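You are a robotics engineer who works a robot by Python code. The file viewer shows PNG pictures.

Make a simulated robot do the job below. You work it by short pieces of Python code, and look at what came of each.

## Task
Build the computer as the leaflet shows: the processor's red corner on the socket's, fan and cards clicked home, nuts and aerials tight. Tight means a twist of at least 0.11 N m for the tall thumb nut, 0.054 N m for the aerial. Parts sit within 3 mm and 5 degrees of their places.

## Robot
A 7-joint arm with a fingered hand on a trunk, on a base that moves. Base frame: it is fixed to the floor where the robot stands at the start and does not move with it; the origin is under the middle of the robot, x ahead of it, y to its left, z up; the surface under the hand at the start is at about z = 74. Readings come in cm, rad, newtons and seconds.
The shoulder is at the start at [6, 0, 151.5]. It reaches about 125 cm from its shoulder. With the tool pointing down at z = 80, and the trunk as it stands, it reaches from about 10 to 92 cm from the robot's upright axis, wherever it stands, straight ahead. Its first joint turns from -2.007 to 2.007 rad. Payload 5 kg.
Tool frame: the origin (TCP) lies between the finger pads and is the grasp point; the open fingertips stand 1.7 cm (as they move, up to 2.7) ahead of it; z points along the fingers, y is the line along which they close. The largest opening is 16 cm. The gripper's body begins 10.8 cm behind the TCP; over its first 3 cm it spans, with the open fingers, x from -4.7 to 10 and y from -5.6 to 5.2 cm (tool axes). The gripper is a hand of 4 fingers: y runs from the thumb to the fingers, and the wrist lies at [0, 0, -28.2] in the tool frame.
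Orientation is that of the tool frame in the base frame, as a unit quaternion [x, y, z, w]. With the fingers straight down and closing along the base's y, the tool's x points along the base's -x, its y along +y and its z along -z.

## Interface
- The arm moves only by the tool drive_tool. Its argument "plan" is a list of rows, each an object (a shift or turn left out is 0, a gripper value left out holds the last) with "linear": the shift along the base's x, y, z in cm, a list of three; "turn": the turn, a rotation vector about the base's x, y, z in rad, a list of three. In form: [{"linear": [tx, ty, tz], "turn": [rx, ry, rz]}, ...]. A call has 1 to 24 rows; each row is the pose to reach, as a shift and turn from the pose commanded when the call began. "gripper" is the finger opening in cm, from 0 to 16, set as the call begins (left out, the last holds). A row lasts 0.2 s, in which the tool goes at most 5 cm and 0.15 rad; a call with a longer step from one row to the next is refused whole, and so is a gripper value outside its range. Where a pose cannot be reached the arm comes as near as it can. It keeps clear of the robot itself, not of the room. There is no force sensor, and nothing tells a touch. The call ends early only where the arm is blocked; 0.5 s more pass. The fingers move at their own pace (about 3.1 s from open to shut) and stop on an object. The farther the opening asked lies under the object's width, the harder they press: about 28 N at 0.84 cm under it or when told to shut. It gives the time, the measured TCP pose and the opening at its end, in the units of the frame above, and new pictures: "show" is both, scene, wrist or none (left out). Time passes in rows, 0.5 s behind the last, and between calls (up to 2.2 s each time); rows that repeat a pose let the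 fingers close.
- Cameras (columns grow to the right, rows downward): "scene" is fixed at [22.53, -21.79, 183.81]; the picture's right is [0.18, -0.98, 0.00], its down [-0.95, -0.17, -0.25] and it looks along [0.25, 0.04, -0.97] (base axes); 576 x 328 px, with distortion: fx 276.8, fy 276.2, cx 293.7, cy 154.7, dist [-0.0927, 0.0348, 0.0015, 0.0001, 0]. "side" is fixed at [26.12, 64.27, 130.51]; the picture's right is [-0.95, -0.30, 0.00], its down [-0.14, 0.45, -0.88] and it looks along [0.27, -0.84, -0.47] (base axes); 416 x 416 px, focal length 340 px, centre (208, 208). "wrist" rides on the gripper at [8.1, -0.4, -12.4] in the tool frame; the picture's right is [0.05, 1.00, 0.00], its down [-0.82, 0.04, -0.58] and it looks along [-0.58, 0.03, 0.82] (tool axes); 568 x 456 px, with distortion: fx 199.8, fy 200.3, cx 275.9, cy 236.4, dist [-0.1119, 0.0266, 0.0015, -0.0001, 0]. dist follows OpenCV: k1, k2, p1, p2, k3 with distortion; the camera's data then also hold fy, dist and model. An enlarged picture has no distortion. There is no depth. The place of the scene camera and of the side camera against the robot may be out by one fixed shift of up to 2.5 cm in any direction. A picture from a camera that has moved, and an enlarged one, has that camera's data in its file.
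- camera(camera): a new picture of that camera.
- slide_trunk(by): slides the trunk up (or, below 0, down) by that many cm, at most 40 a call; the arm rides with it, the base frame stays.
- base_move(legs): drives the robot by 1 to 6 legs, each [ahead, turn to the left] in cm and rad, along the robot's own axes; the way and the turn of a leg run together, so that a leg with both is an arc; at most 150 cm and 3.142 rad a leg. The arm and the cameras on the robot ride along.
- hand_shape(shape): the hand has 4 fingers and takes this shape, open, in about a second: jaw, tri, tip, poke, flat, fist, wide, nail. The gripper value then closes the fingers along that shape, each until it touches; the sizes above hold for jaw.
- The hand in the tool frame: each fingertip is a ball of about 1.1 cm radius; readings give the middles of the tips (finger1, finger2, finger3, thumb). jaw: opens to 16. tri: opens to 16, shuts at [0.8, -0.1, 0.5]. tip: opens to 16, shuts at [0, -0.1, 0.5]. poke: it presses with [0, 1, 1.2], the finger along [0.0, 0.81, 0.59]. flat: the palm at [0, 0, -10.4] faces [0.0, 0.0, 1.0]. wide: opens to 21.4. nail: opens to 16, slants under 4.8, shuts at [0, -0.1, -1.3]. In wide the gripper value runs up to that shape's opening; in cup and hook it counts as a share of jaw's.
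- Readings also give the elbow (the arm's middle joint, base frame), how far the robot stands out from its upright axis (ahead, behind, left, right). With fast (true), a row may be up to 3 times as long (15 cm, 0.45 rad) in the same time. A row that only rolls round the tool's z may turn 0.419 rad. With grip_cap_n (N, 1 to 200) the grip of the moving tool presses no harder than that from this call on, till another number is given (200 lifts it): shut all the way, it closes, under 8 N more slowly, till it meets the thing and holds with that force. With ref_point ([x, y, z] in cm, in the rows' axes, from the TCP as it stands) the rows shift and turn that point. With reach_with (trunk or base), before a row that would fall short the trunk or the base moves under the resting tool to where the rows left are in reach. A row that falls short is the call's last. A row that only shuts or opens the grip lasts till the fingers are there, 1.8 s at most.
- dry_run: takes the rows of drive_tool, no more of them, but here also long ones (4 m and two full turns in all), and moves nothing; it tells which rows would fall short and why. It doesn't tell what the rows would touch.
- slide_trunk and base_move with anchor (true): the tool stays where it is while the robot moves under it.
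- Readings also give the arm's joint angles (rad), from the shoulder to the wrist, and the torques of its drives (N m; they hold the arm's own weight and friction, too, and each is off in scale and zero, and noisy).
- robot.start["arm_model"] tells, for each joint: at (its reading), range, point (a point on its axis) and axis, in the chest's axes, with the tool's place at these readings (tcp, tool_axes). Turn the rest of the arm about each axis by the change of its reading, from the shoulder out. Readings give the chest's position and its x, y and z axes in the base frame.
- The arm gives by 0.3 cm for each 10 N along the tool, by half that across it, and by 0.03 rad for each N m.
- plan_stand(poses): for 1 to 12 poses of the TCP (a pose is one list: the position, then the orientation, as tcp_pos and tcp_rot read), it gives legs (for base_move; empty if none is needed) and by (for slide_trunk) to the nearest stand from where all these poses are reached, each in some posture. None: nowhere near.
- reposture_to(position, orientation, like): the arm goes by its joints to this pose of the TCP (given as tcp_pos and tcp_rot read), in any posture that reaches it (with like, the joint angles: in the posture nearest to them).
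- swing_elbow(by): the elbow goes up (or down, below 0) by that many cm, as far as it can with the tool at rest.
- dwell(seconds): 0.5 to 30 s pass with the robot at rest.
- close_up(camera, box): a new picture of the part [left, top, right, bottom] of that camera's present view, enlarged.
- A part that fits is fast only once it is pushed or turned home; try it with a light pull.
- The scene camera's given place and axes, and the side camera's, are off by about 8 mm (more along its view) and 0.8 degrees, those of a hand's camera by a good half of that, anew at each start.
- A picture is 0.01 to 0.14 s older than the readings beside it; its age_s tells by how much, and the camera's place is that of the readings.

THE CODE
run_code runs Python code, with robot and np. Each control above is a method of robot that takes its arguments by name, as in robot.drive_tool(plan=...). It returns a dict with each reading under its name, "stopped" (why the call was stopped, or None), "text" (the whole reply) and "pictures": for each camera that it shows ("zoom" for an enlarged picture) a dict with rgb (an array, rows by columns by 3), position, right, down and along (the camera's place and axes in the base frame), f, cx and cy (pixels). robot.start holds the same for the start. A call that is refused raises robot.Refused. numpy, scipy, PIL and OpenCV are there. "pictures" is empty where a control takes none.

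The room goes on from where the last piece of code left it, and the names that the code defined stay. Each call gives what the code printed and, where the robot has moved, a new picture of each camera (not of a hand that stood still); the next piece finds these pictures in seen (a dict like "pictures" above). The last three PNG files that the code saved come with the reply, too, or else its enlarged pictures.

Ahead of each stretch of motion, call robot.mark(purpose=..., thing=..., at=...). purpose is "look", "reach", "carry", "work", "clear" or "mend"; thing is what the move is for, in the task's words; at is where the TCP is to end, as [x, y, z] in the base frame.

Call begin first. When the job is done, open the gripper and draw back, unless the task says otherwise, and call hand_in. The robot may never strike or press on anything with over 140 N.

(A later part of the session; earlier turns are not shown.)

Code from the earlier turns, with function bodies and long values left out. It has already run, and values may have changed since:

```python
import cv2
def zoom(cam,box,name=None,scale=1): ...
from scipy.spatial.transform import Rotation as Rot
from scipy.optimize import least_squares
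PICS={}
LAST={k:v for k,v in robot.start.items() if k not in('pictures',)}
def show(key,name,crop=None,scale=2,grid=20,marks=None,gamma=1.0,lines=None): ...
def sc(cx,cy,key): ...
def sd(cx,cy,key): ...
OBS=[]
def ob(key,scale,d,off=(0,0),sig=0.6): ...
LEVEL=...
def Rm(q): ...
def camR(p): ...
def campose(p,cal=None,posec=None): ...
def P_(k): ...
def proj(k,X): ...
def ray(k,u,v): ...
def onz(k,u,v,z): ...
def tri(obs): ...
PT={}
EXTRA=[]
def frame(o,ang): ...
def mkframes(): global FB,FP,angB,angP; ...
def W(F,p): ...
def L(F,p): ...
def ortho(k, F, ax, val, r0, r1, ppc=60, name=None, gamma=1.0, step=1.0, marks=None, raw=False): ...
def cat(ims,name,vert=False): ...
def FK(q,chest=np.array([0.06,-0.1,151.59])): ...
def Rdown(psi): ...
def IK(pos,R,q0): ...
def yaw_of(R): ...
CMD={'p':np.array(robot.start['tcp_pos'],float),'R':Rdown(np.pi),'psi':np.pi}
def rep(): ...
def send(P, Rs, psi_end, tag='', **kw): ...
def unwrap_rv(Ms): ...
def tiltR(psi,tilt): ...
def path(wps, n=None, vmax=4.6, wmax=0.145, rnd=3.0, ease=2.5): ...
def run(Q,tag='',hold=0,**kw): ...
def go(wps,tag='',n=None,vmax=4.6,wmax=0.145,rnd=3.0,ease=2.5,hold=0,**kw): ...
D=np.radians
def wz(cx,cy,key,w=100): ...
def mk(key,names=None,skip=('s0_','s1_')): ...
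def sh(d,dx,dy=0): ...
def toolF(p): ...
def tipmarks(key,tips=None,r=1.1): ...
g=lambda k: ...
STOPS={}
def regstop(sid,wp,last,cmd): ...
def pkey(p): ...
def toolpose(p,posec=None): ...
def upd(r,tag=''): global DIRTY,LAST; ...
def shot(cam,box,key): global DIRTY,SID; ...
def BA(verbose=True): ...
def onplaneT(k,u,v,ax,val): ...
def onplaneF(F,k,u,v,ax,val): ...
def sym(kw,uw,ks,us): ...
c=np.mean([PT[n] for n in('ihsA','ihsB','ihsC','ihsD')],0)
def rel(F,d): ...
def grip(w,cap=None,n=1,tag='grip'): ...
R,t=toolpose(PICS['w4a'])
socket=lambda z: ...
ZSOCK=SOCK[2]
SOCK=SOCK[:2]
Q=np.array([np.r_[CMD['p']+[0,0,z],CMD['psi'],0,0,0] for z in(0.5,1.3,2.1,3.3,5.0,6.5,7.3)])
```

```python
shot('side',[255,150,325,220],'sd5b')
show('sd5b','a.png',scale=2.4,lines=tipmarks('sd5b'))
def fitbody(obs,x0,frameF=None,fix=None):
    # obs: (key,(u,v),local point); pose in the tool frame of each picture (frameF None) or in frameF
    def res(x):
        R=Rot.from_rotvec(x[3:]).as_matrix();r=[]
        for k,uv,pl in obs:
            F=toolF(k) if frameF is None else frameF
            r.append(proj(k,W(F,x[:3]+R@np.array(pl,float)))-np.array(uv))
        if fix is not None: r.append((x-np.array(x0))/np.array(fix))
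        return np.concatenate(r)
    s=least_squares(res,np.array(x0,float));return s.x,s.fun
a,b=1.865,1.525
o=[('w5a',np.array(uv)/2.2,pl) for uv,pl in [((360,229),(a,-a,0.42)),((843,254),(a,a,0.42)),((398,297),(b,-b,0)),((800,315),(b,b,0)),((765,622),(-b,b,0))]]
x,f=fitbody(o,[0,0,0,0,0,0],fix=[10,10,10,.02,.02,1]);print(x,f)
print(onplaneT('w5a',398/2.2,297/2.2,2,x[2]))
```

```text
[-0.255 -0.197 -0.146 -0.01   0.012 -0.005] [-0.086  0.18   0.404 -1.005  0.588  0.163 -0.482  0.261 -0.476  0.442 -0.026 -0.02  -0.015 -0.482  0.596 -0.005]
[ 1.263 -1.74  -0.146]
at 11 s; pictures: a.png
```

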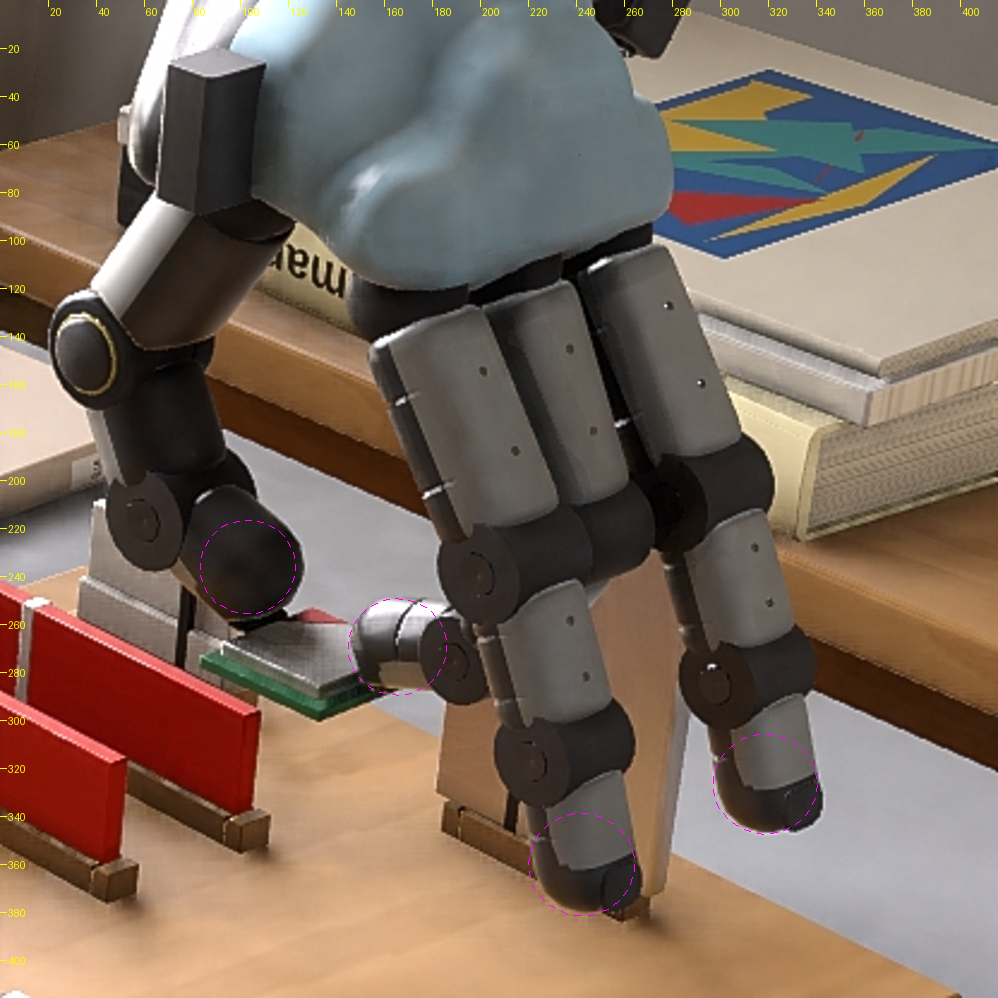

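```python
psi1=angB+np.pi;psi0=CMD['psi']
cin=np.array([-0.255,-0.197,0])
tg=socket(80.3)-Rdown(psi1)@cin
p0=CMD['p'].copy()
n=24
v=np.minimum(1,np.minimum(np.arange(n)+1,n-np.arange(n))/2.0);s=np.cumsum(v)/v.sum()
print('max turn',(psi0-psi1)*v.max()/v.sum())
sm=lambda x:np.clip(x,0,1)**2*(3-2*np.clip(x,0,1))
Q=[]
for si in s:
    h=sm(si*0.9+0.1*si*si) if False else (0.5*si+0.5*sm(si))
    p=p0+(tg-p0)*h
    p[2]=p0[2]+(88.0-p0[2])*sm(si/0.2)+(tg[2]-88.0)*sm((si-0.65)/0.35)
    Q.append(np.r_[p,psi0+(psi1-psi0)*si,0,0,0])
Q=np.array(Q)
for q in Q[::2]:
    R=Rdown(q[3]);print(np.round(L(FP,q[:3]),1),round(np.degrees(q[3])),np.round(L(FP,q[:3]+R@[3,10.1,1.25]),1),np.round(L(FP,q[:3]+R@[-3,10.1,1.25]),1))
run(Q,'carry cpu')
```

```text
max turn 0.14323200183897059
[ 9.1 -4.1 82.8] 231 [ 11.7 -14.3  81.5] [  5.7 -14.   81.5]
[ 5.8 -4.  85.6] 214 [  5.4 -14.5  84.4] [ -0.3 -12.6  84.4]
[ 1.4 -3.9 88. ] 198 [ -2.  -13.8  86.7] [ -6.9 -10.4  86.7]
[-3.8 -3.7 88. ] 182 [ -9.8 -12.4  86.8] [-13.5  -7.7  86.8]
[-9.5 -3.6 88. ] 165 [-17.7 -10.1  86.8] [-20.   -4.6  86.8]
[-15.5  -3.4  88. ] 149 [-25.3  -7.4  86.8] [-25.9  -1.4  86.8]
[-21.7  -3.2  88. ] 132 [-32.2  -4.3  86.8] [-31.    1.6  86.8]
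[-27.7  -3.1  88. ] 116 [-38.1  -1.1  86.8] [-35.4   4.2  86.8]
[-33.4  -2.9  87.3] 100 [-42.8   1.9  86. ] [-38.7   6.2  86. ]
[-38.6  -2.8  84.8] 83 [-46.3   4.5  83.6] [-41.1   7.5  83.6]
[-43.   -2.6  82.1] 67 [-48.3   6.5  80.8] [-42.4   7.9  80.8]
[-46.3  -2.5  80.4] 50 [-48.8   7.7  79.1] [-42.8   7.4  79.1]
t 16.2 stop None tcp [70.9, 5.02, 80.47] err [-0.057  0.003  0.17 ] rot err [-0.003  0.003  0.003] psi 46.2 gap 0.0
  tips [[2.98, 10.02, 0.22], [0.01, 0.6, -1.27], [-2.96, 9.98, 0.21], [0.02, -1.2, -1.43]] 
  q [0.602, 1.847, 0.979, 1.433, -1.81, 0.97, 1.751] tau [-0.75, -44.85, 19.37, 5.28, -0.17, -0.14, -0.31] chest [-0.0, 0.17, 151.57]
at 16 s; pictures: scene, wrist, side
```

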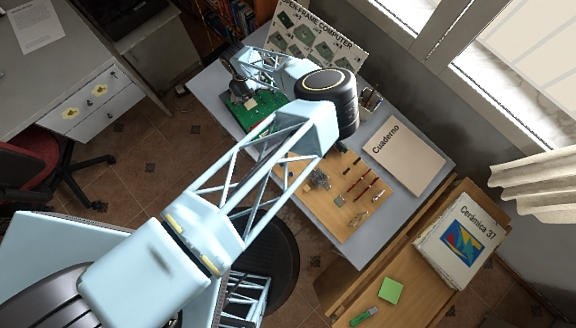

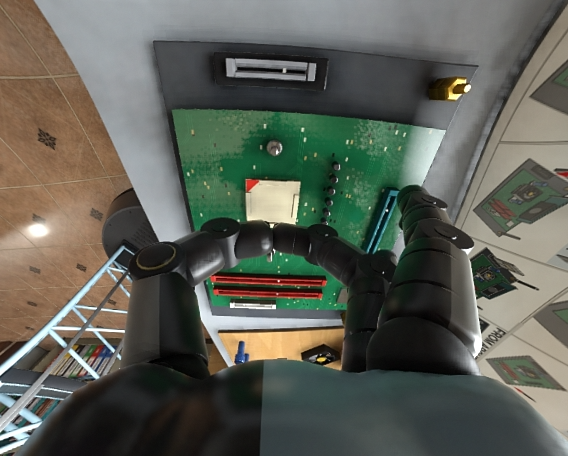

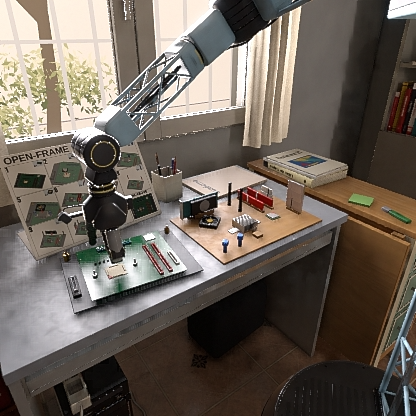

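```python
shot('scene',[265,115,405,245],'t1'); shot('side',[165,165,325,275],'t2'); shot('side',[55,215,205,320],'t3')
show('t1','a.png',scale=2.4);show('t2','b.png',scale=2.4);show('t3','c.png',scale=2.4)
```

```text
at 16 s; pictures: a.png, b.png, c.png
```

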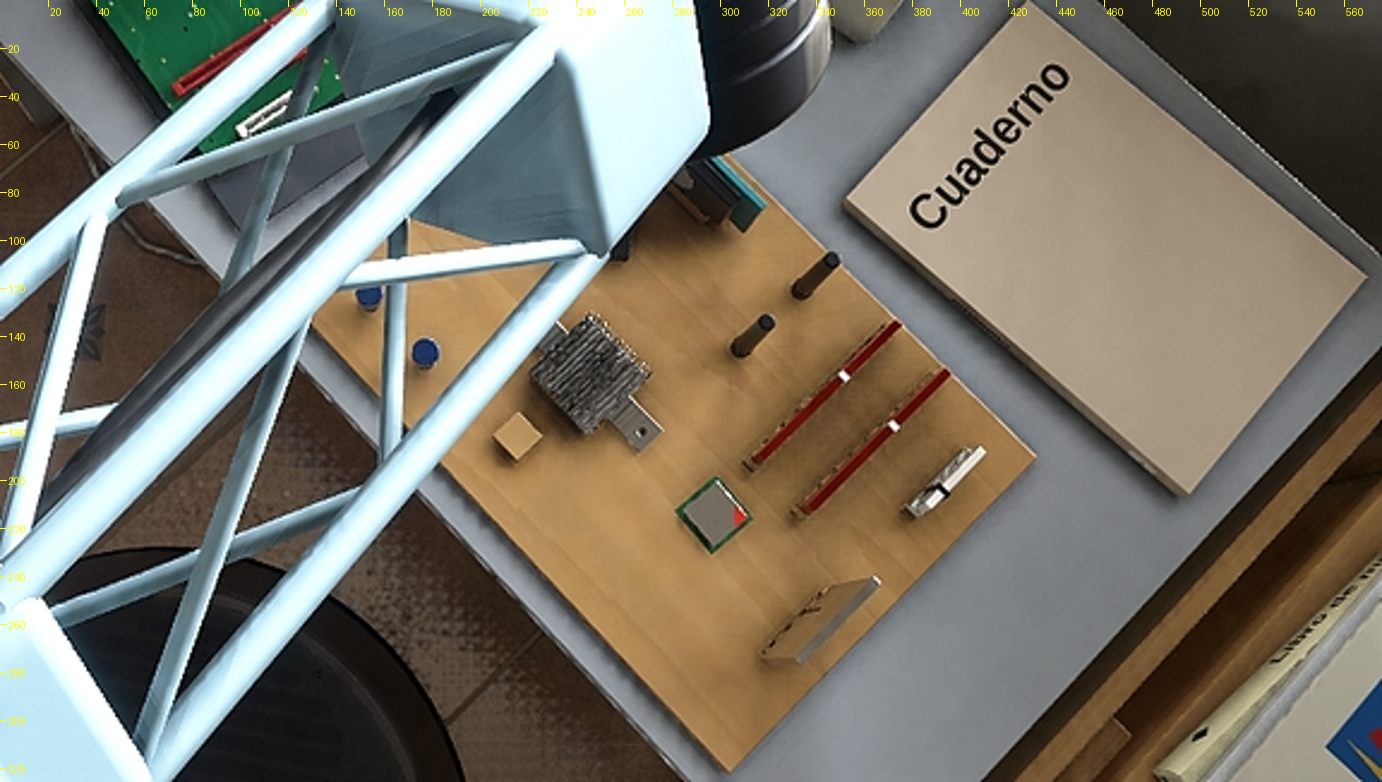

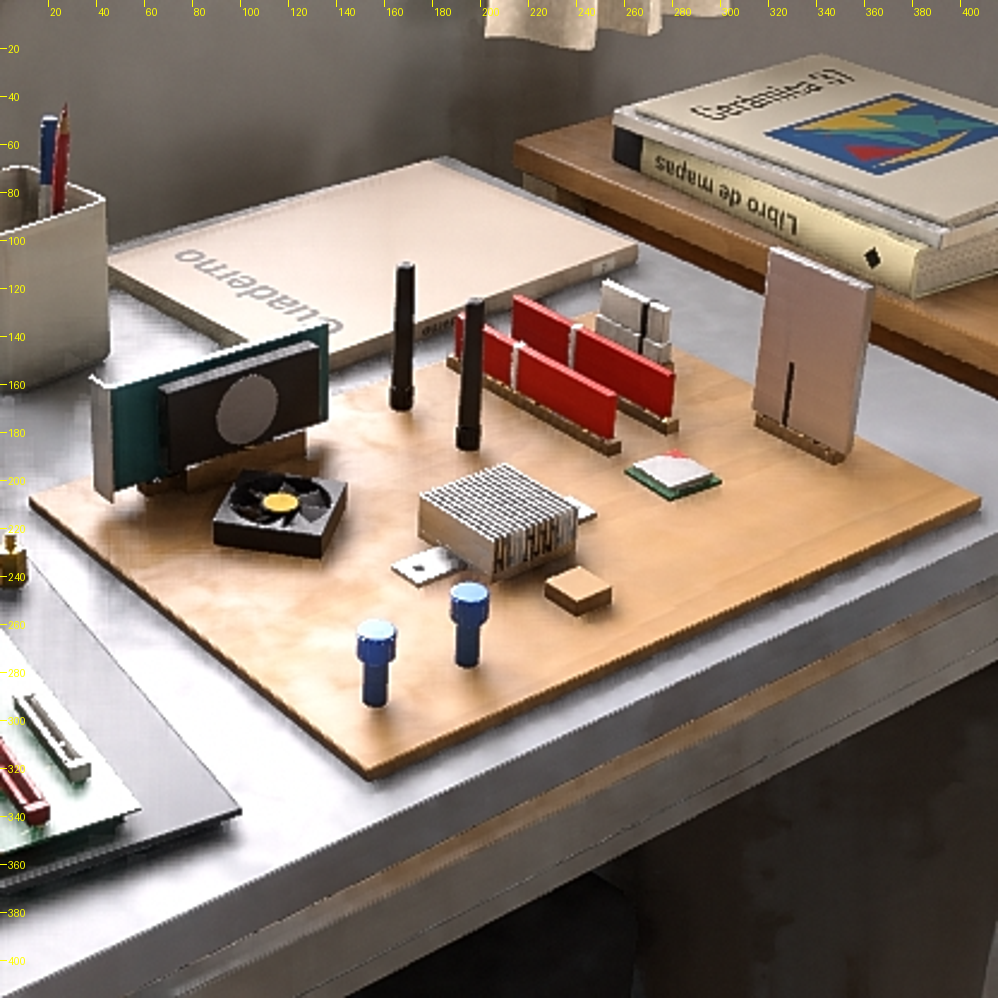

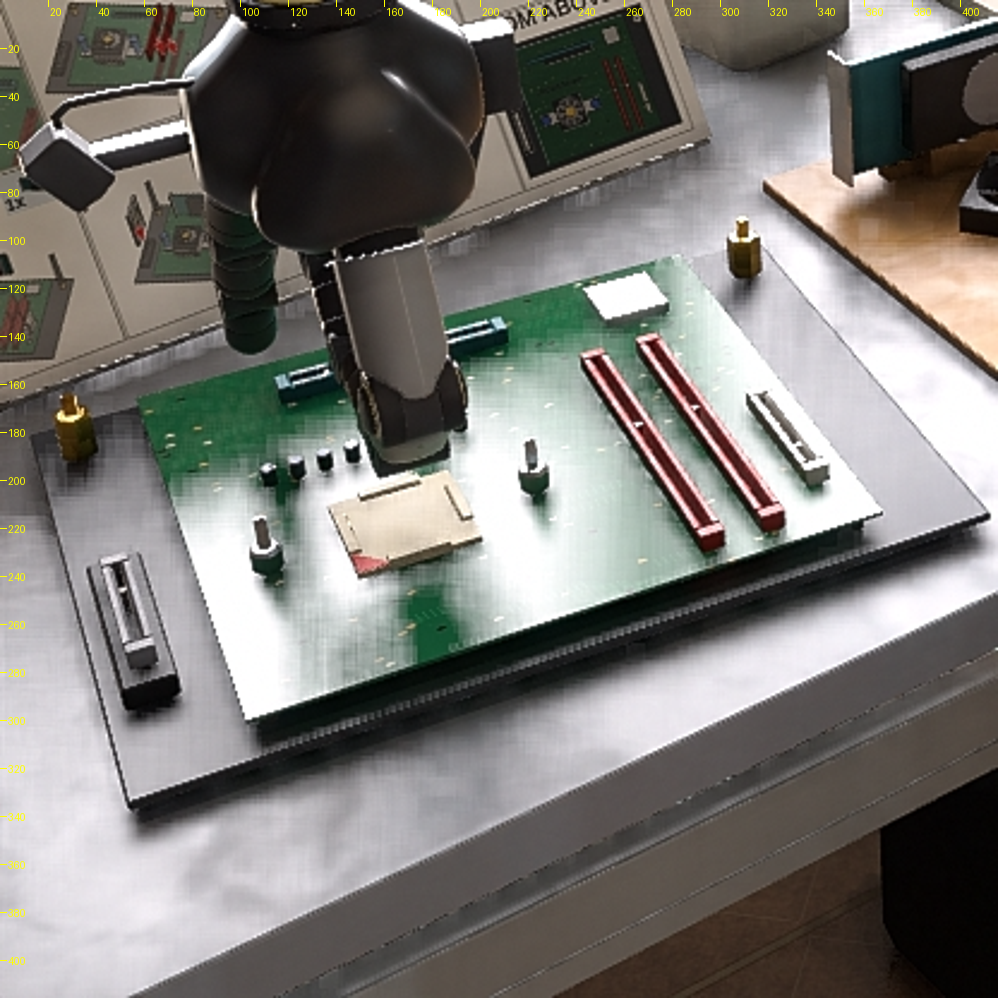

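```python
ZPCB=np.mean([PT[n][2] for n in('pcb_FL','pcb_FR','pcb_BL','pcb_BR')])
from scipy import ndimage as ndi
DOTS={}
def find_dots():
    k=0
    for key,r0,r1 in(('sc0a',(-12,12),(-10.9,10.9)),('sc0b',(-12,12),(-10.9,10.9))):
        ppc=40;a=ortho(key,FB,2,ZPCB,r0,r1,ppc,raw=True).astype(float)
        red=a[...,0];m=(red>120)
        lab,n=ndi.label(m)
        for i in range(1,n+1):
            ys,xs=np.nonzero(lab==i)
            if not(45<len(ys)<150): continue
            w,h=np.ptp(xs)+1,np.ptp(ys)+1
            if not(10<=w<=16 and 6<=h<=11): continue
            y0,x0=int(ys.mean()),int(xs.mean())
            if y0<14 or x0<16 or y0>a.shape[0]-15 or x0>a.shape[1]-17: continue
            pt=a[y0-10:y0+11,x0-13:x0+14];ring=np.r_[pt[0],pt[-1],pt[:,0],pt[:,-1]]
            if not np.all((ring[:,1]>ring[:,0]+25)&(ring[:,0]<75)): continue
            wgt=np.clip(pt[...,0]-np.median(ring[:,0])-15,0,None);cy,cx=ndi.center_of_mass(wgt)
            u=r0[0]+(x0-13+cx+.5)/ppc;v=r1[1]-(y0-10+cy+.5)/ppc
            nm=[n_ for n_,p in DOTS.items() if np.hypot(p[0]-u,p[1]-v)<0.15]
            if nm: nm=nm[0]
            else: nm=f'd{len(DOTS)}';DOTS[nm]=np.array([u,v])
            X=W(FB,[u,v,ZPCB]);PT.setdefault(nm,X)
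            ob(key,1,{nm:tuple(proj(key,X))},sig=0.25)
find_dots();print(len(DOTS))
def match_dots(key,search=0.45,thr=0.72,zoff=0):
    # returns {name:(u,v)} in the picture
    p=P_(key);H,W_=p['rgb'].shape[:2];ppc=50;out={};offs={}
    T=np.zeros((29,37),np.float32);T[10:19,11:26]=1;T=cv2.GaussianBlur(T,(0,0),1.5)
    Rc,tc=campose(p)
    for n in DOTS:
        X=PT[n];l=L(FB,X)
        if ((X-tc)@Rc)[2]<3: continue
        uv=proj(p,X)
        if not(8<uv[0]<W_-8 and 8<uv[1]<H-8): continue
        s=int(search*ppc);hw,hh=(37+2*s)/2/ppc,(29+2*s)/2/ppc
        a=ortho(p,FB,2,l[2],(l[0]-hw,l[0]+hw+1e-6),(l[1]-hh-1e-6,l[1]+hh),ppc,raw=True)[...,0].astype(np.float32)
        c=cv2.matchTemplate(a,T,cv2.TM_CCOEFF_NORMED);_,mx,_,(x,y)=cv2.minMaxLoc(c)
        if mx<thr or x in(0,c.shape[1]-1) or y in(0,c.shape[0]-1): continue
        if a[y+14,x+18]-np.median(a[y:y+29,x:x+37])<18: continue
        dx=0.5*(c[y,x-1]-c[y,x+1])/(c[y,x-1]-2*c[y,x]+c[y,x+1]);dy=0.5*(c[y-1,x]-c[y+1,x])/(c[y-1,x]-2*c[y,x]+c[y+1,x])
        d=np.array([(x+dx-s)/ppc,-(y+dy-s)/ppc,0]);offs[n]=d;out[n]=tuple(proj(p,W(FB,l+d)))
    if len(offs)>2:
        med=np.median(list(offs.values()),0);out={n:v for n,v in out.items() if np.linalg.norm(offs[n]-med)<0.2}
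    return out
wz(225,165,'w6a',130);wz(330,165,'w6b',130);wz(272,75,'w6c',130);wz(420,110,'w6d',130);wz(272,290,'w6e',150);wz(272,200,'w6f',95);wz(375,220,'w6g',110)
for k in('w6a','w6b','w6d','w6e','w6g'):
    m=match_dots(k);print(k,len(m));ob(k,1,m,sig=0.7)
for k in('sd0a','sd0b','sd0c'):
    m=match_dots(k,0.25);print(k,len(m));ob(k,1,m,sig=0.35)
def obmarks(key): return [(o[2],o[3],'',(255,255,0)) for o in OBS if o[0]==key]
cat([show(k,None,scale=1.7,marks=mk(k)+obmarks(k)) for k in('w6a','w6b')],'a.png')
cat([show(k,None,scale=1.7,marks=mk(k)+obmarks(k)) for k in('w6c','w6d')],'b.png')
cat([show(k,None,scale=1.7,marks=mk(k)+obmarks(k)) for k in('w6e','w6f')],'c.png')
```

```text
56
w6a 9
w6b 13
w6d 4
w6e 8
w6g 4
sd0a 11
sd0b 23
sd0c 15
at 16 s; pictures: a.png, b.png, c.png
```

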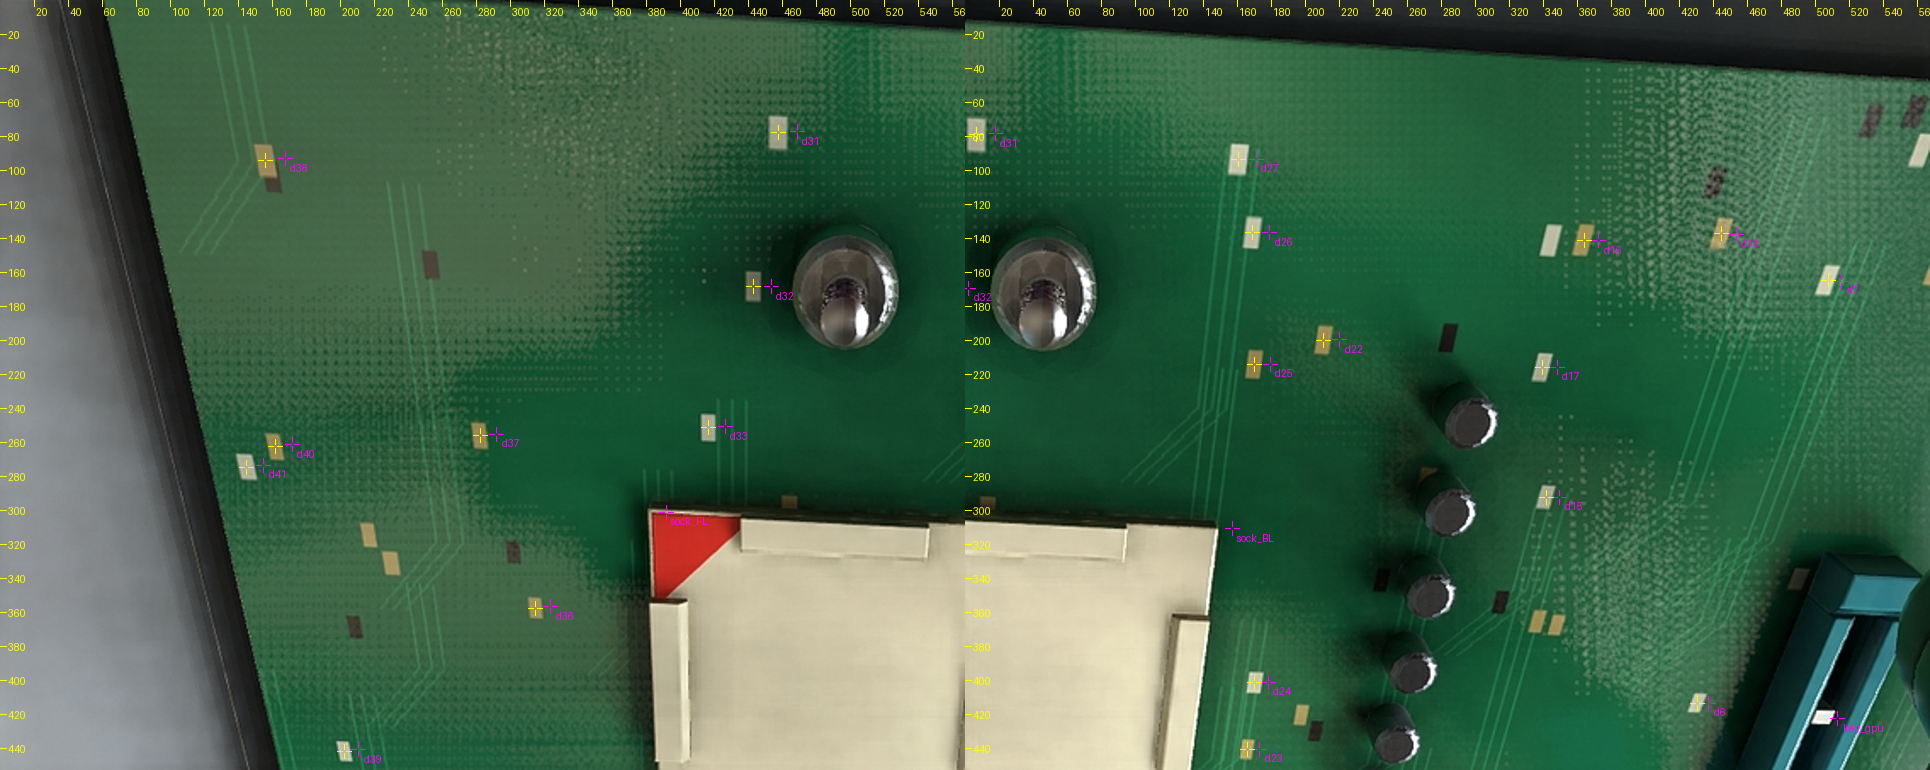

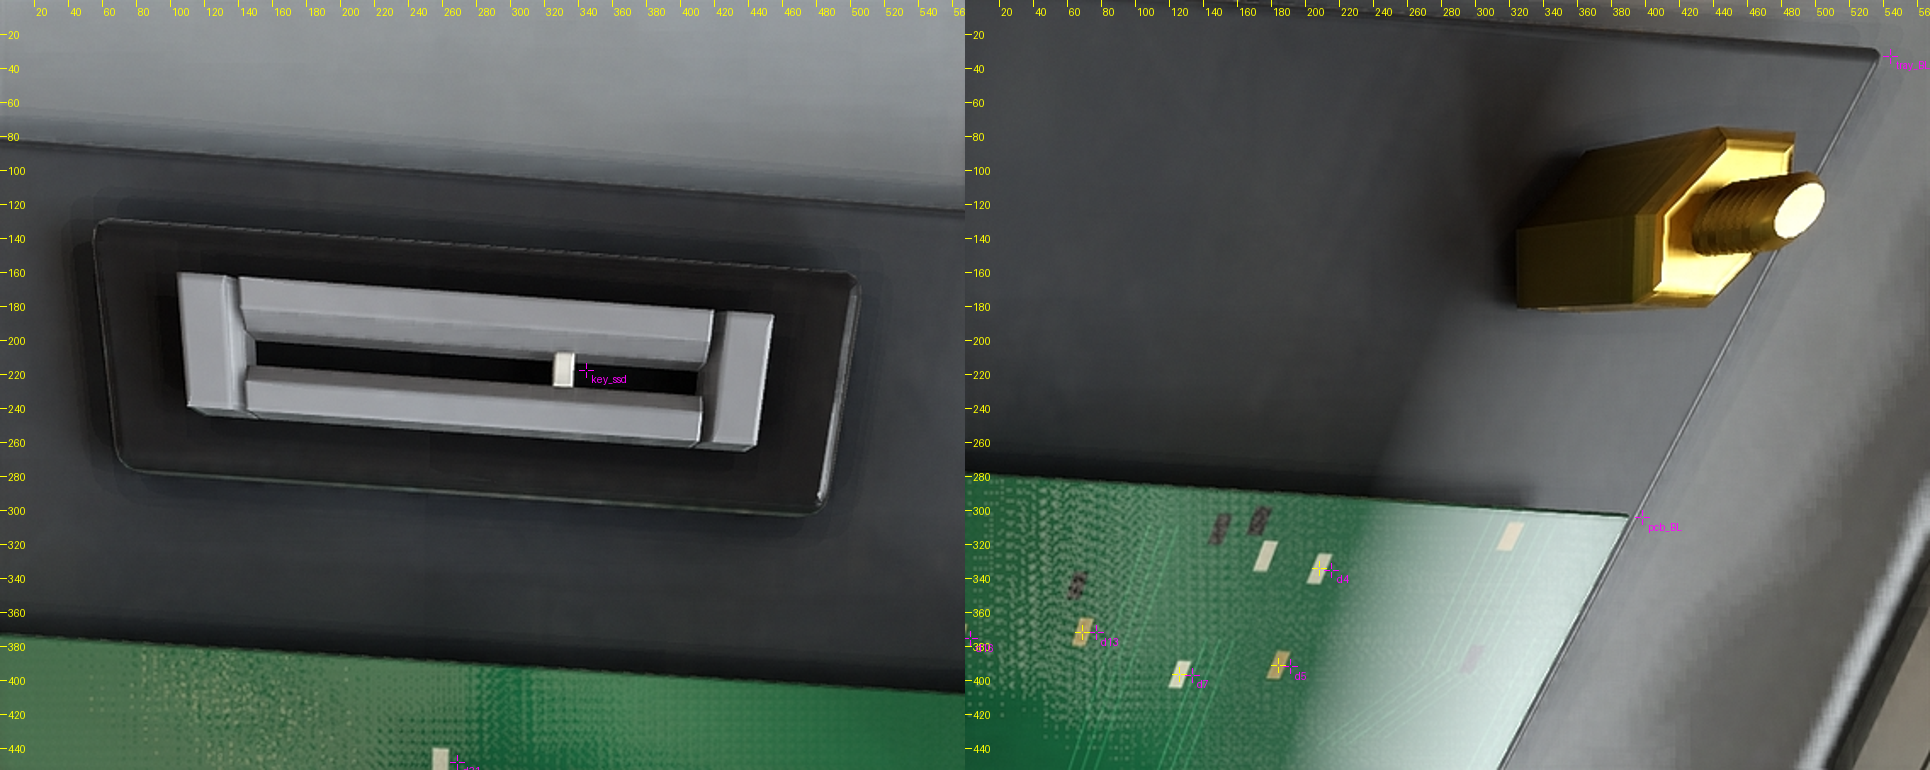

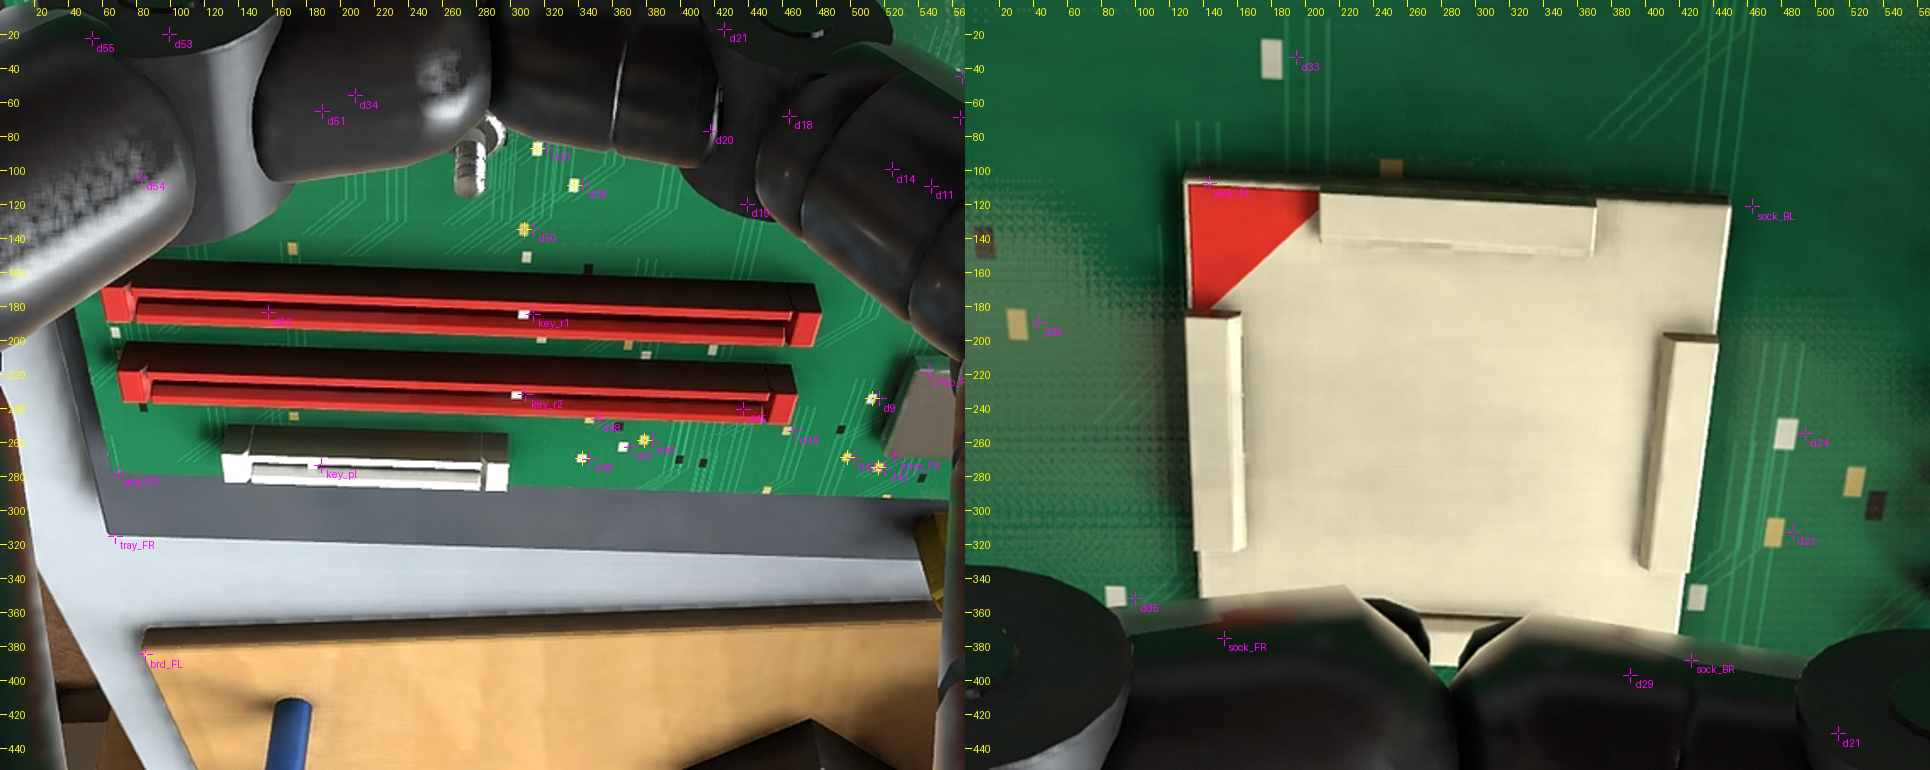

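```python
ob('w6c',1.7,dict(key_ssd=(564,370)),sig=1);ob('w6b',1.7,dict(key_gpu=(1823-965,717),sock_BL=(1217-965,528)),sig=1)
ob('w6d',1.7,sh(dict(pcb_BL=(1629,517),tray_BL=(1878,55),postL=(1800,210)),965),sig=1)
ob('w6e',1.7,dict(key_r1=(524,314),key_r2=(516,395),key_pl=(314,466),tray_FR=(107,534),brd_FL=(139,650)),sig=1)
ob('w6f',1.7,sh(dict(sock_FL=(1184,179),sock_BL=(1731,205)),965),sig=1.2)
ob('sc0a',2.4,dict(postL=(668,99)),sig=1);ob('sd0a',2.4,dict(postL=(112,207)),sig=1)
LEVEL[0]=['pcb_BL','pcb_FL','pcb_BR','pcb_FR']+list(DOTS)
LEVEL.append(['sock_FL','sock_FR','sock_BL','sock_BR'])
POSE_SIG=np.r_[[0.08]*3,[0.002]*3]
def readprior(cal,pc,X): return np.concatenate([(STOPS[k]['t']+pc[k][:3]-STOPS[k]['read'])/0.08 for k in pc])
EXTRA[:]=[readprior]
import time;t0=time.time();BA();mkframes();print(time.time()-t0)
ZPCB=np.mean([PT[n][2] for n in DOTS]);ZP=PT['brd_FL'][2]
print(np.degrees(angB),np.degrees(angP),FB[0],FP[0],ZPCB,ZP)
for n in sorted(PT):
    if n[:3] in('pcb','key','soc','tra','pos'): print(n,L(FB,PT[n]))
ortho('w6f',FB,2,PT['sock_FL'][2]+0.25,(-7.5,-1.5),(-6,0),160,'a.png',step=0.5)
sc(340,200,'sc6c');sd(270,212,'sd6c')
cat([ortho('sc6c',FP,2,ZP+0.72,(5,13),(-8,1),100),ortho('sd6c',FP,2,ZP+0.72,(5,13),(-8,1),100)],'b.png')
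```

```text
scene [ 0.379  0.944  0.596  0.005  0.016 -0.004] +- [0.079 0.127 0.146 0.001 0.001 0.001]
side [ 0.345  0.46   0.657  0.01  -0.005 -0.003] +- [0.15  0.115 0.112 0.001 0.001 0.001]
wrist [ 0.18   0.08  -0.314 -0.007 -0.     0.   ] +- [0.036 0.059 0.075 0.001 0.002 0.002]
stop 0 corr [0.012 0.03  0.006] [-0.1 -1.   1.3] true-read [0.012 0.03  0.006] true-cmd [0.012 0.03  0.006]
stop 1 corr [ 0.061 -0.009 -0.012] [-1.4  0.6  2.4] true-read [-0.069  0.022  0.018] true-cmd [ 0.171 -0.171 -0.002]
stop 2 corr [0.026 0.001 0.003] [ 0.4  0.4 -2.5] true-read [-0.041 -0.054  0.072] true-cmd [0.042 0.02  0.002]
stop 5 corr [ 0.065 -0.022 -0.027] [-0.6  1.3 -1. ] true-read [-0.07  -0.004 -0.068] true-cmd [-0.127 -0.001  0.102]
sc0c 10 rms 0.64 [('gpu_tr', array([-0. ,  2.3]))]
11.577771663665771
-133.6986777959348 -126.76402215831801 [69.655 -0.259  0.   ] [ 44.805 -34.048   0.   ] 75.98794243195061 74.7773654239182
key_gpu [-4.796  7.988 76.68 ]
key_pl [10.725 -6.163 76.626]
key_r1 [ 5.497 -1.796 76.659]
key_r2 [ 7.987 -1.797 76.664]
key_ssd [-14.781  -2.61   76.657]
pcb_BL [-12.169  10.962  75.993]
pcb_BR [12.161 10.981 75.991]
pcb_FL [-12.156 -10.954  75.988]
pcb_FR [ 12.163 -10.99   75.983]
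postL [-14.79    9.462  77.929]
sock_BL [-6.874 -0.628 76.257]
sock_BR [-2.116 -0.627 76.26 ]
sock_FL [-6.842 -5.383 76.271]
sock_FR [-2.122 -5.367 76.259]
tray_BL [-16.43   11.888  74.936]
tray_BR [16.479 11.87  74.935]
tray_FL [-16.386 -11.906  74.953]
tray_FR [ 16.428 -11.914  74.946]
at 16 s; pictures: a.png, b.png
```

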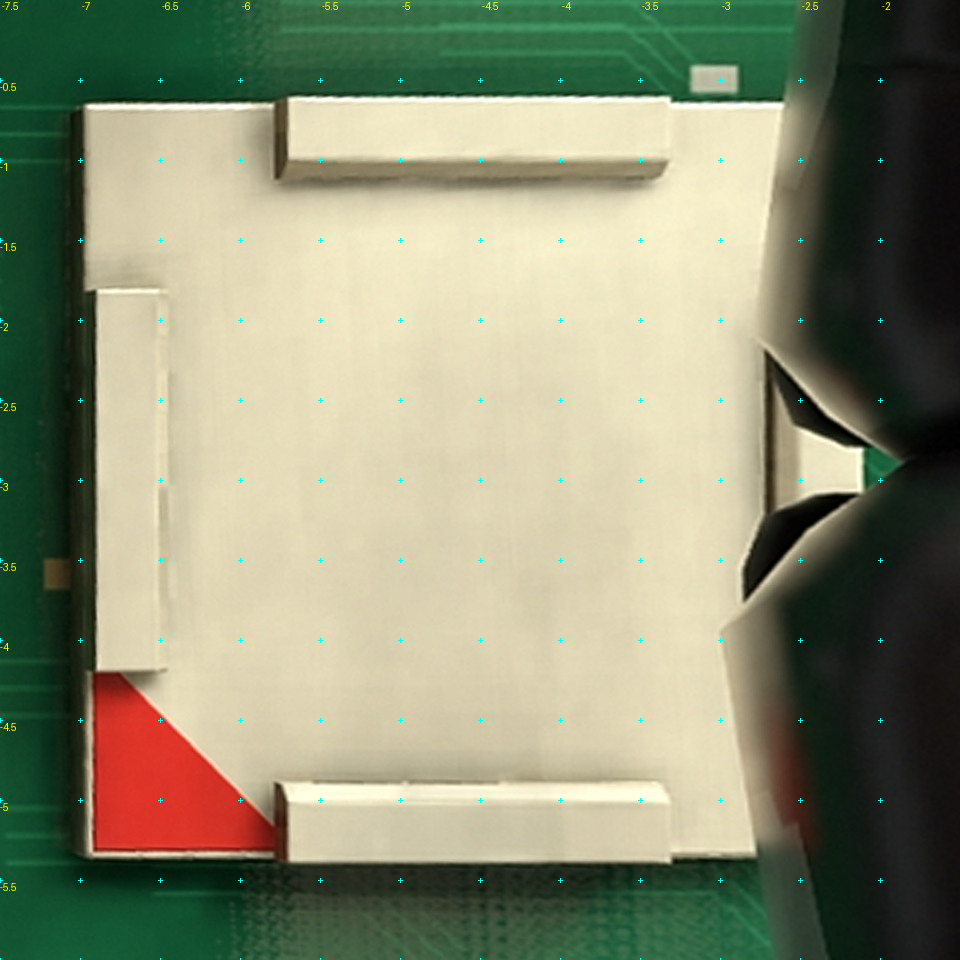

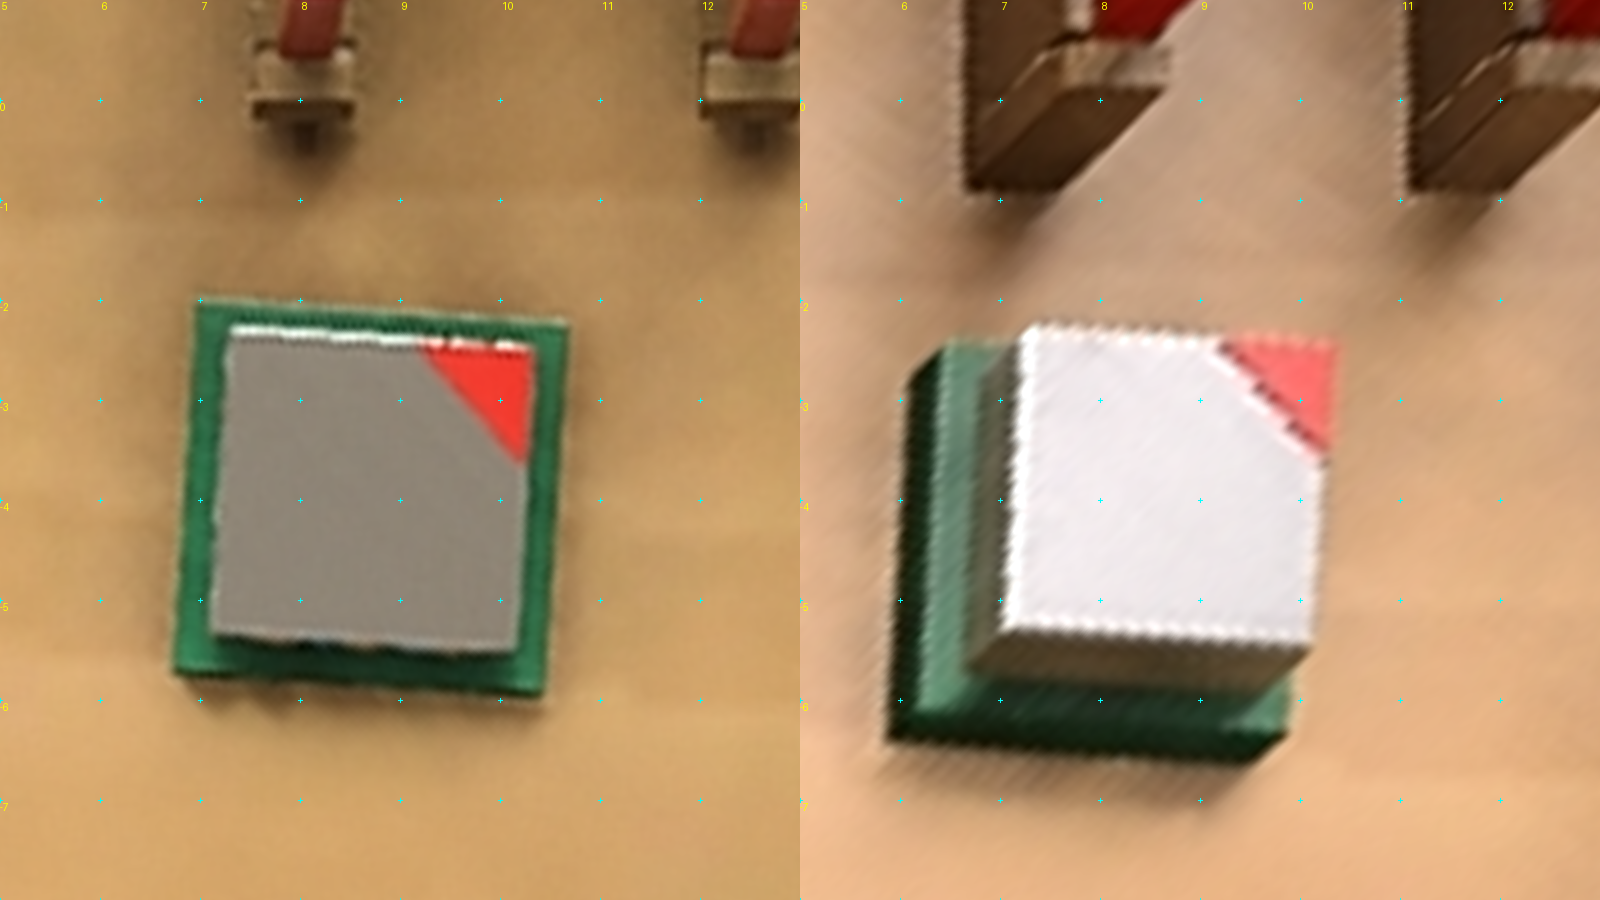

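```python
robot.mark(purpose='mend',thing='processor',at=list(W(FP,[9.12,-3.94,74.85])))
def arc(tg,psi1,ztop,n=24,ease=2.0,up=0.2,down=0.35,xy0=0.0,xy1=1.0,r0=0.0,r1=1.0,tilt=None):
    p0=CMD['p'].copy();psi0=CMD['psi'];t0=CMD['tilt'].copy();t1=t0 if tilt is None else np.array(tilt,float)
    v=np.minimum(1,np.minimum(np.arange(n)+1,n-np.arange(n))/ease);s=np.cumsum(v)/v.sum();Q=[]
    for si in s:
        a=np.clip((si-xy0)/(xy1-xy0),0,1);h=0.5*a+0.5*sm(a) if (xy0==0 and xy1==1) else sm(a)
        p=p0+(tg-p0)*h
        p[2]=p0[2]+(ztop-p0[2])*sm(si/up)+(tg[2]-ztop)*sm((si-1+down)/down)
        b=np.clip((si-r0)/(r1-r0),0,1)
        Q.append(np.r_[p,psi0+(psi1-psi0)*b,t0+(t1-t0)*b])
    Q=np.array(Q);d=np.diff(np.r_[[np.r_[p0,psi0,t0]],Q],axis=0)
    print('arc max step %.2f cm %.3f rad'%(np.linalg.norm(d[:,:3],axis=1).max(),np.linalg.norm(d[:,3:],axis=1).max()))
    return Q
psi=angP+2*np.pi+D(-8.5)
Q=arc(W(FP,[9.12,-3.94,82.0]),psi,88,up=0.3,down=0.22)
run(Q,'back to cpu',gripper=4.2)
go([(W(FP,[9.12,-3.94,79.6]),None)],'cpu hover',n=3)
wz(265,205,'w7a',170)
show('w7a','a.png',scale=2.2,lines=tipmarks('w7a'))
```

```text
arc max step 3.04 cm 0.135 rad
t 21.4 stop None tcp [36.51, -38.99, 82.0] err [0.32  0.006 0.   ] rot err [ 0.002  0.001 -0.001] psi 224.7 gap 4.07
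  tips [[2.99, 12.47, -1.5], [-0.01, 3.07, -1.09], [-2.99, 12.52, -1.54], [-0.01, -3.41, -1.45]] 
  q [1.025, 1.395, 0.113, 1.855, -2.325, 0.154, -1.025] tau [0.06, -45.88, 5.74, 2.55, -0.17, 0.09, -0.21] chest [0.02, 0.12, 151.61]
3 rows
t 22.4 stop None tcp [36.3, -38.99, 79.59] err [ 0.11   0.006 -0.01 ] rot err [ 0.001  0.003 -0.001] psi 224.7 gap 4.07
  tips [[2.99, 12.47, -1.5], [-0.01, 3.07, -1.09], [-2.99, 12.52, -1.54], [-0.01, -3.41, -1.45]] 
  q [1.031, 1.442, 0.119, 1.813, -2.33, 0.162, -1.03] tau [0.93, -44.81, 6.66, 4.18, -0.11, 0.1, -0.3] chest [-0.02, -0.15, 151.5]
at 22 s; pictures: scene, wrist, side, a.png
```

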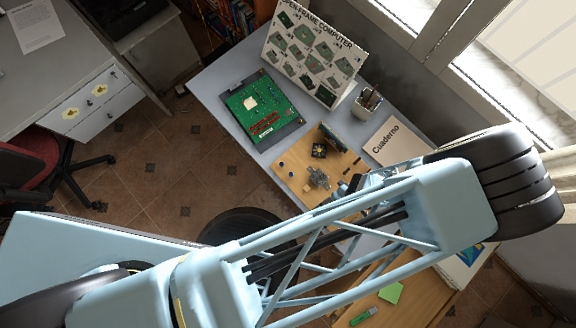

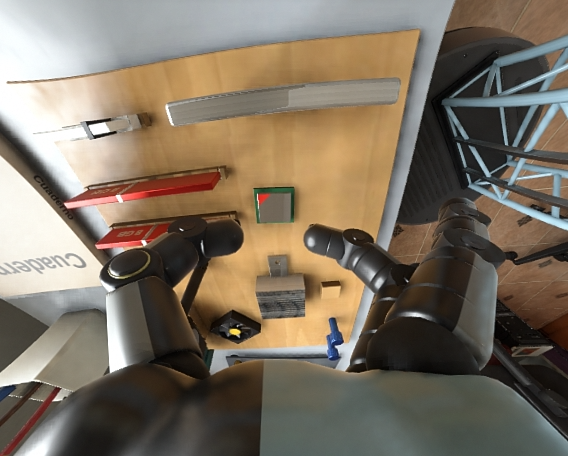

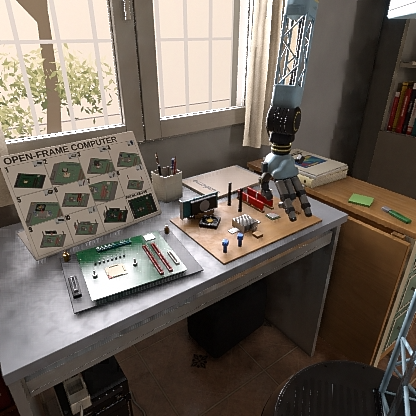

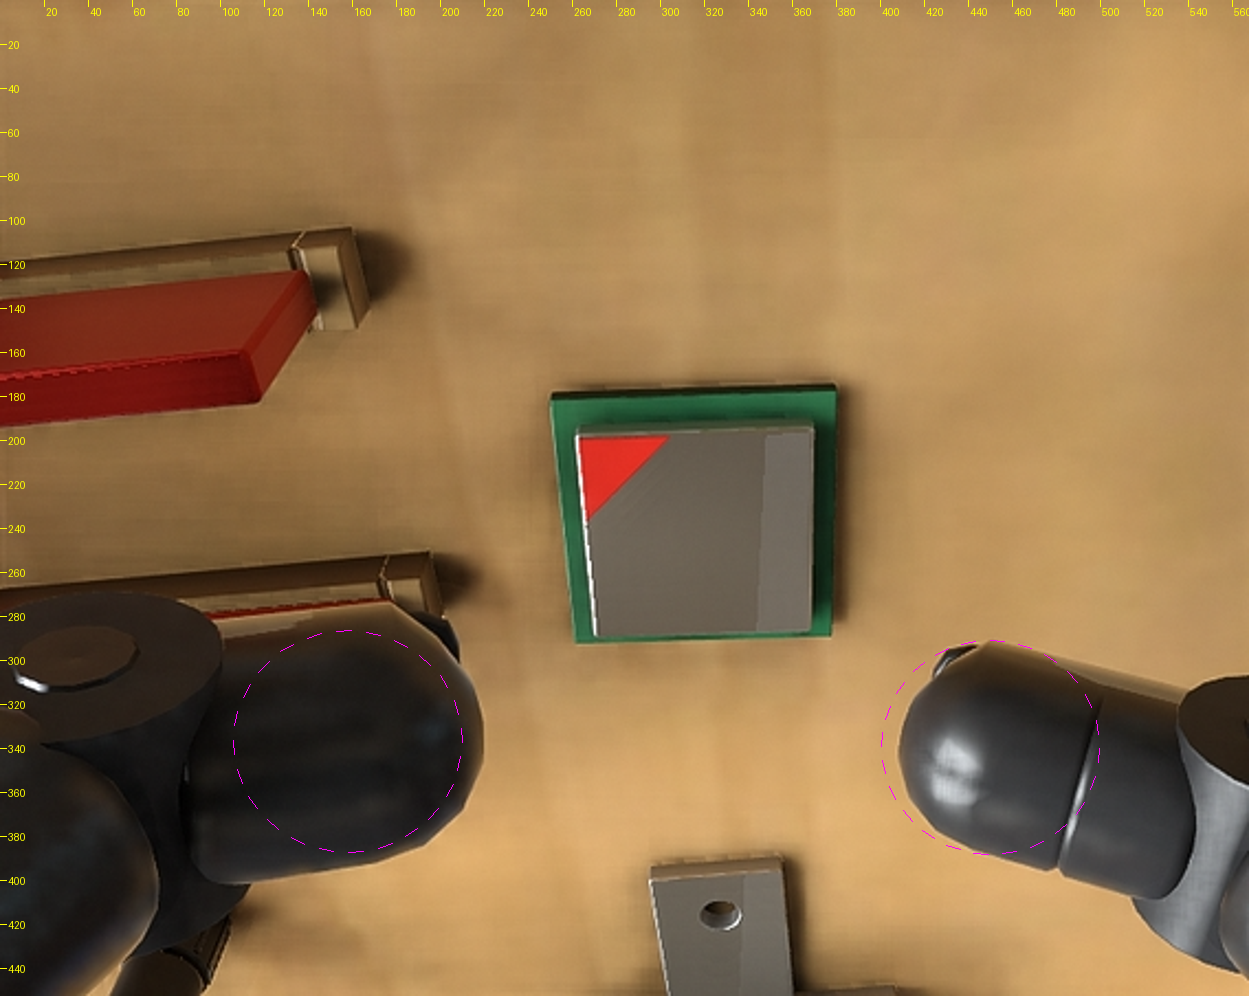

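```python
a,b=1.875,1.535
def cpuobs(key,sc_,pts):
    loc=dict(pB=(a,-a,0.42),pC=(a,a,0.42),pD=(-a,a,0.42),pA=(-a,-a,0.42),iB=(b,-b,0),iC=(b,b,0),iD=(-b,b,0),iA=(-b,-b,0))
    return [(key,np.array(uv)/sc_,loc[n]) for n,uv in pts.items()]
x,f=fitbody(cpuobs('w7a',2.2,dict(iB=(575,432),iC=(815,430),iD=(811,632),iA=(594,636),pB=(551,400),pC=(838,391),pD=(831,636),pA=(575,643))),[0,0,4,0,0,0],fix=[10,10,10,.003,.003,1]);print(x,f)
R,t=toolpose(PICS['w7a']);print(L(FP,t),L(FP,t+R@x[:3]))
for uv in[(245,352),(262,402)]:
    X=onz('w7a',uv[0]/2.2,uv[1]/2.2,78.44);print(L(FP,X),((X-FP[1][:,0]*4.465)-t)@R)
```

```text
[-0.537  0.067  4.215 -0.     0.    -0.079] [ 0.683  1.318 -0.498 -0.496 -0.405  0.034  0.064  0.466 -0.079 -0.925  0.241 -0.19   0.167  0.16  -0.204 -0.352 -0.054  0.007  0.021 -0.04   0.007 -0.079]
[ 9.206 -3.897 79.679] [ 8.662 -3.891 75.464]
[12.809  0.363 78.44 ] [-1.49  -4.084  1.23 ]
[12.263  0.342 78.44 ] [-2.026 -3.983  1.231]
at 22 s; pictures: none, as the robot has not moved
```

```python
p=CMD['p']+CMD['R']@np.array([-0.05,0.05,0]);p[2]=74.68
go([(p,None)],'cpu down2',vmax=1.5)
grip(0,5)
wz(275,235,'w8a',130); sd(273,212,'sd8a')
show('w8a','a.png',scale=2.2,lines=tipmarks('w8a'));show('sd8a','b.png',crop=(100,120,300,280),scale=5)
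```

```text
5 rows
t 23.8 stop None tcp [36.17, -38.91, 74.62] err [-0.021  0.015 -0.06 ] rot err [ 0.001  0.003 -0.001] psi 224.7 gap 4.12
  tips [[2.99, 12.47, -1.5], [0.02, 3.08, -1.17], [-2.99, 12.52, -1.54], [-0.01, -3.41, -1.45]] 
  q [1.033, 1.541, 0.119, 1.716, -2.335, 0.164, -1.038] tau [0.0, -42.21, 7.1, 4.15, -0.15, -0.16, -0.15] chest [-0.04, -0.12, 151.51]
t 24.5 stop None tcp [36.21, -38.96, 74.59] err [ 0.019 -0.035 -0.09 ] rot err [-0.001 -0.003  0.001] psi 224.7 gap 3.37
  tips [[2.99, 12.47, -1.5], [0.07, 2.57, -1.22], [-2.99, 12.52, -1.54], [-0.11, -2.93, -1.46]] 
  q [1.037, 1.541, 0.122, 1.717, -2.339, 0.169, -1.038] tau [-0.02, -41.49, 8.82, 4.37, -0.04, -0.04, -0.09] chest [-0.02, -0.13, 151.5]
at 25 s; pictures: scene, wrist, side, a.png, b.png
```

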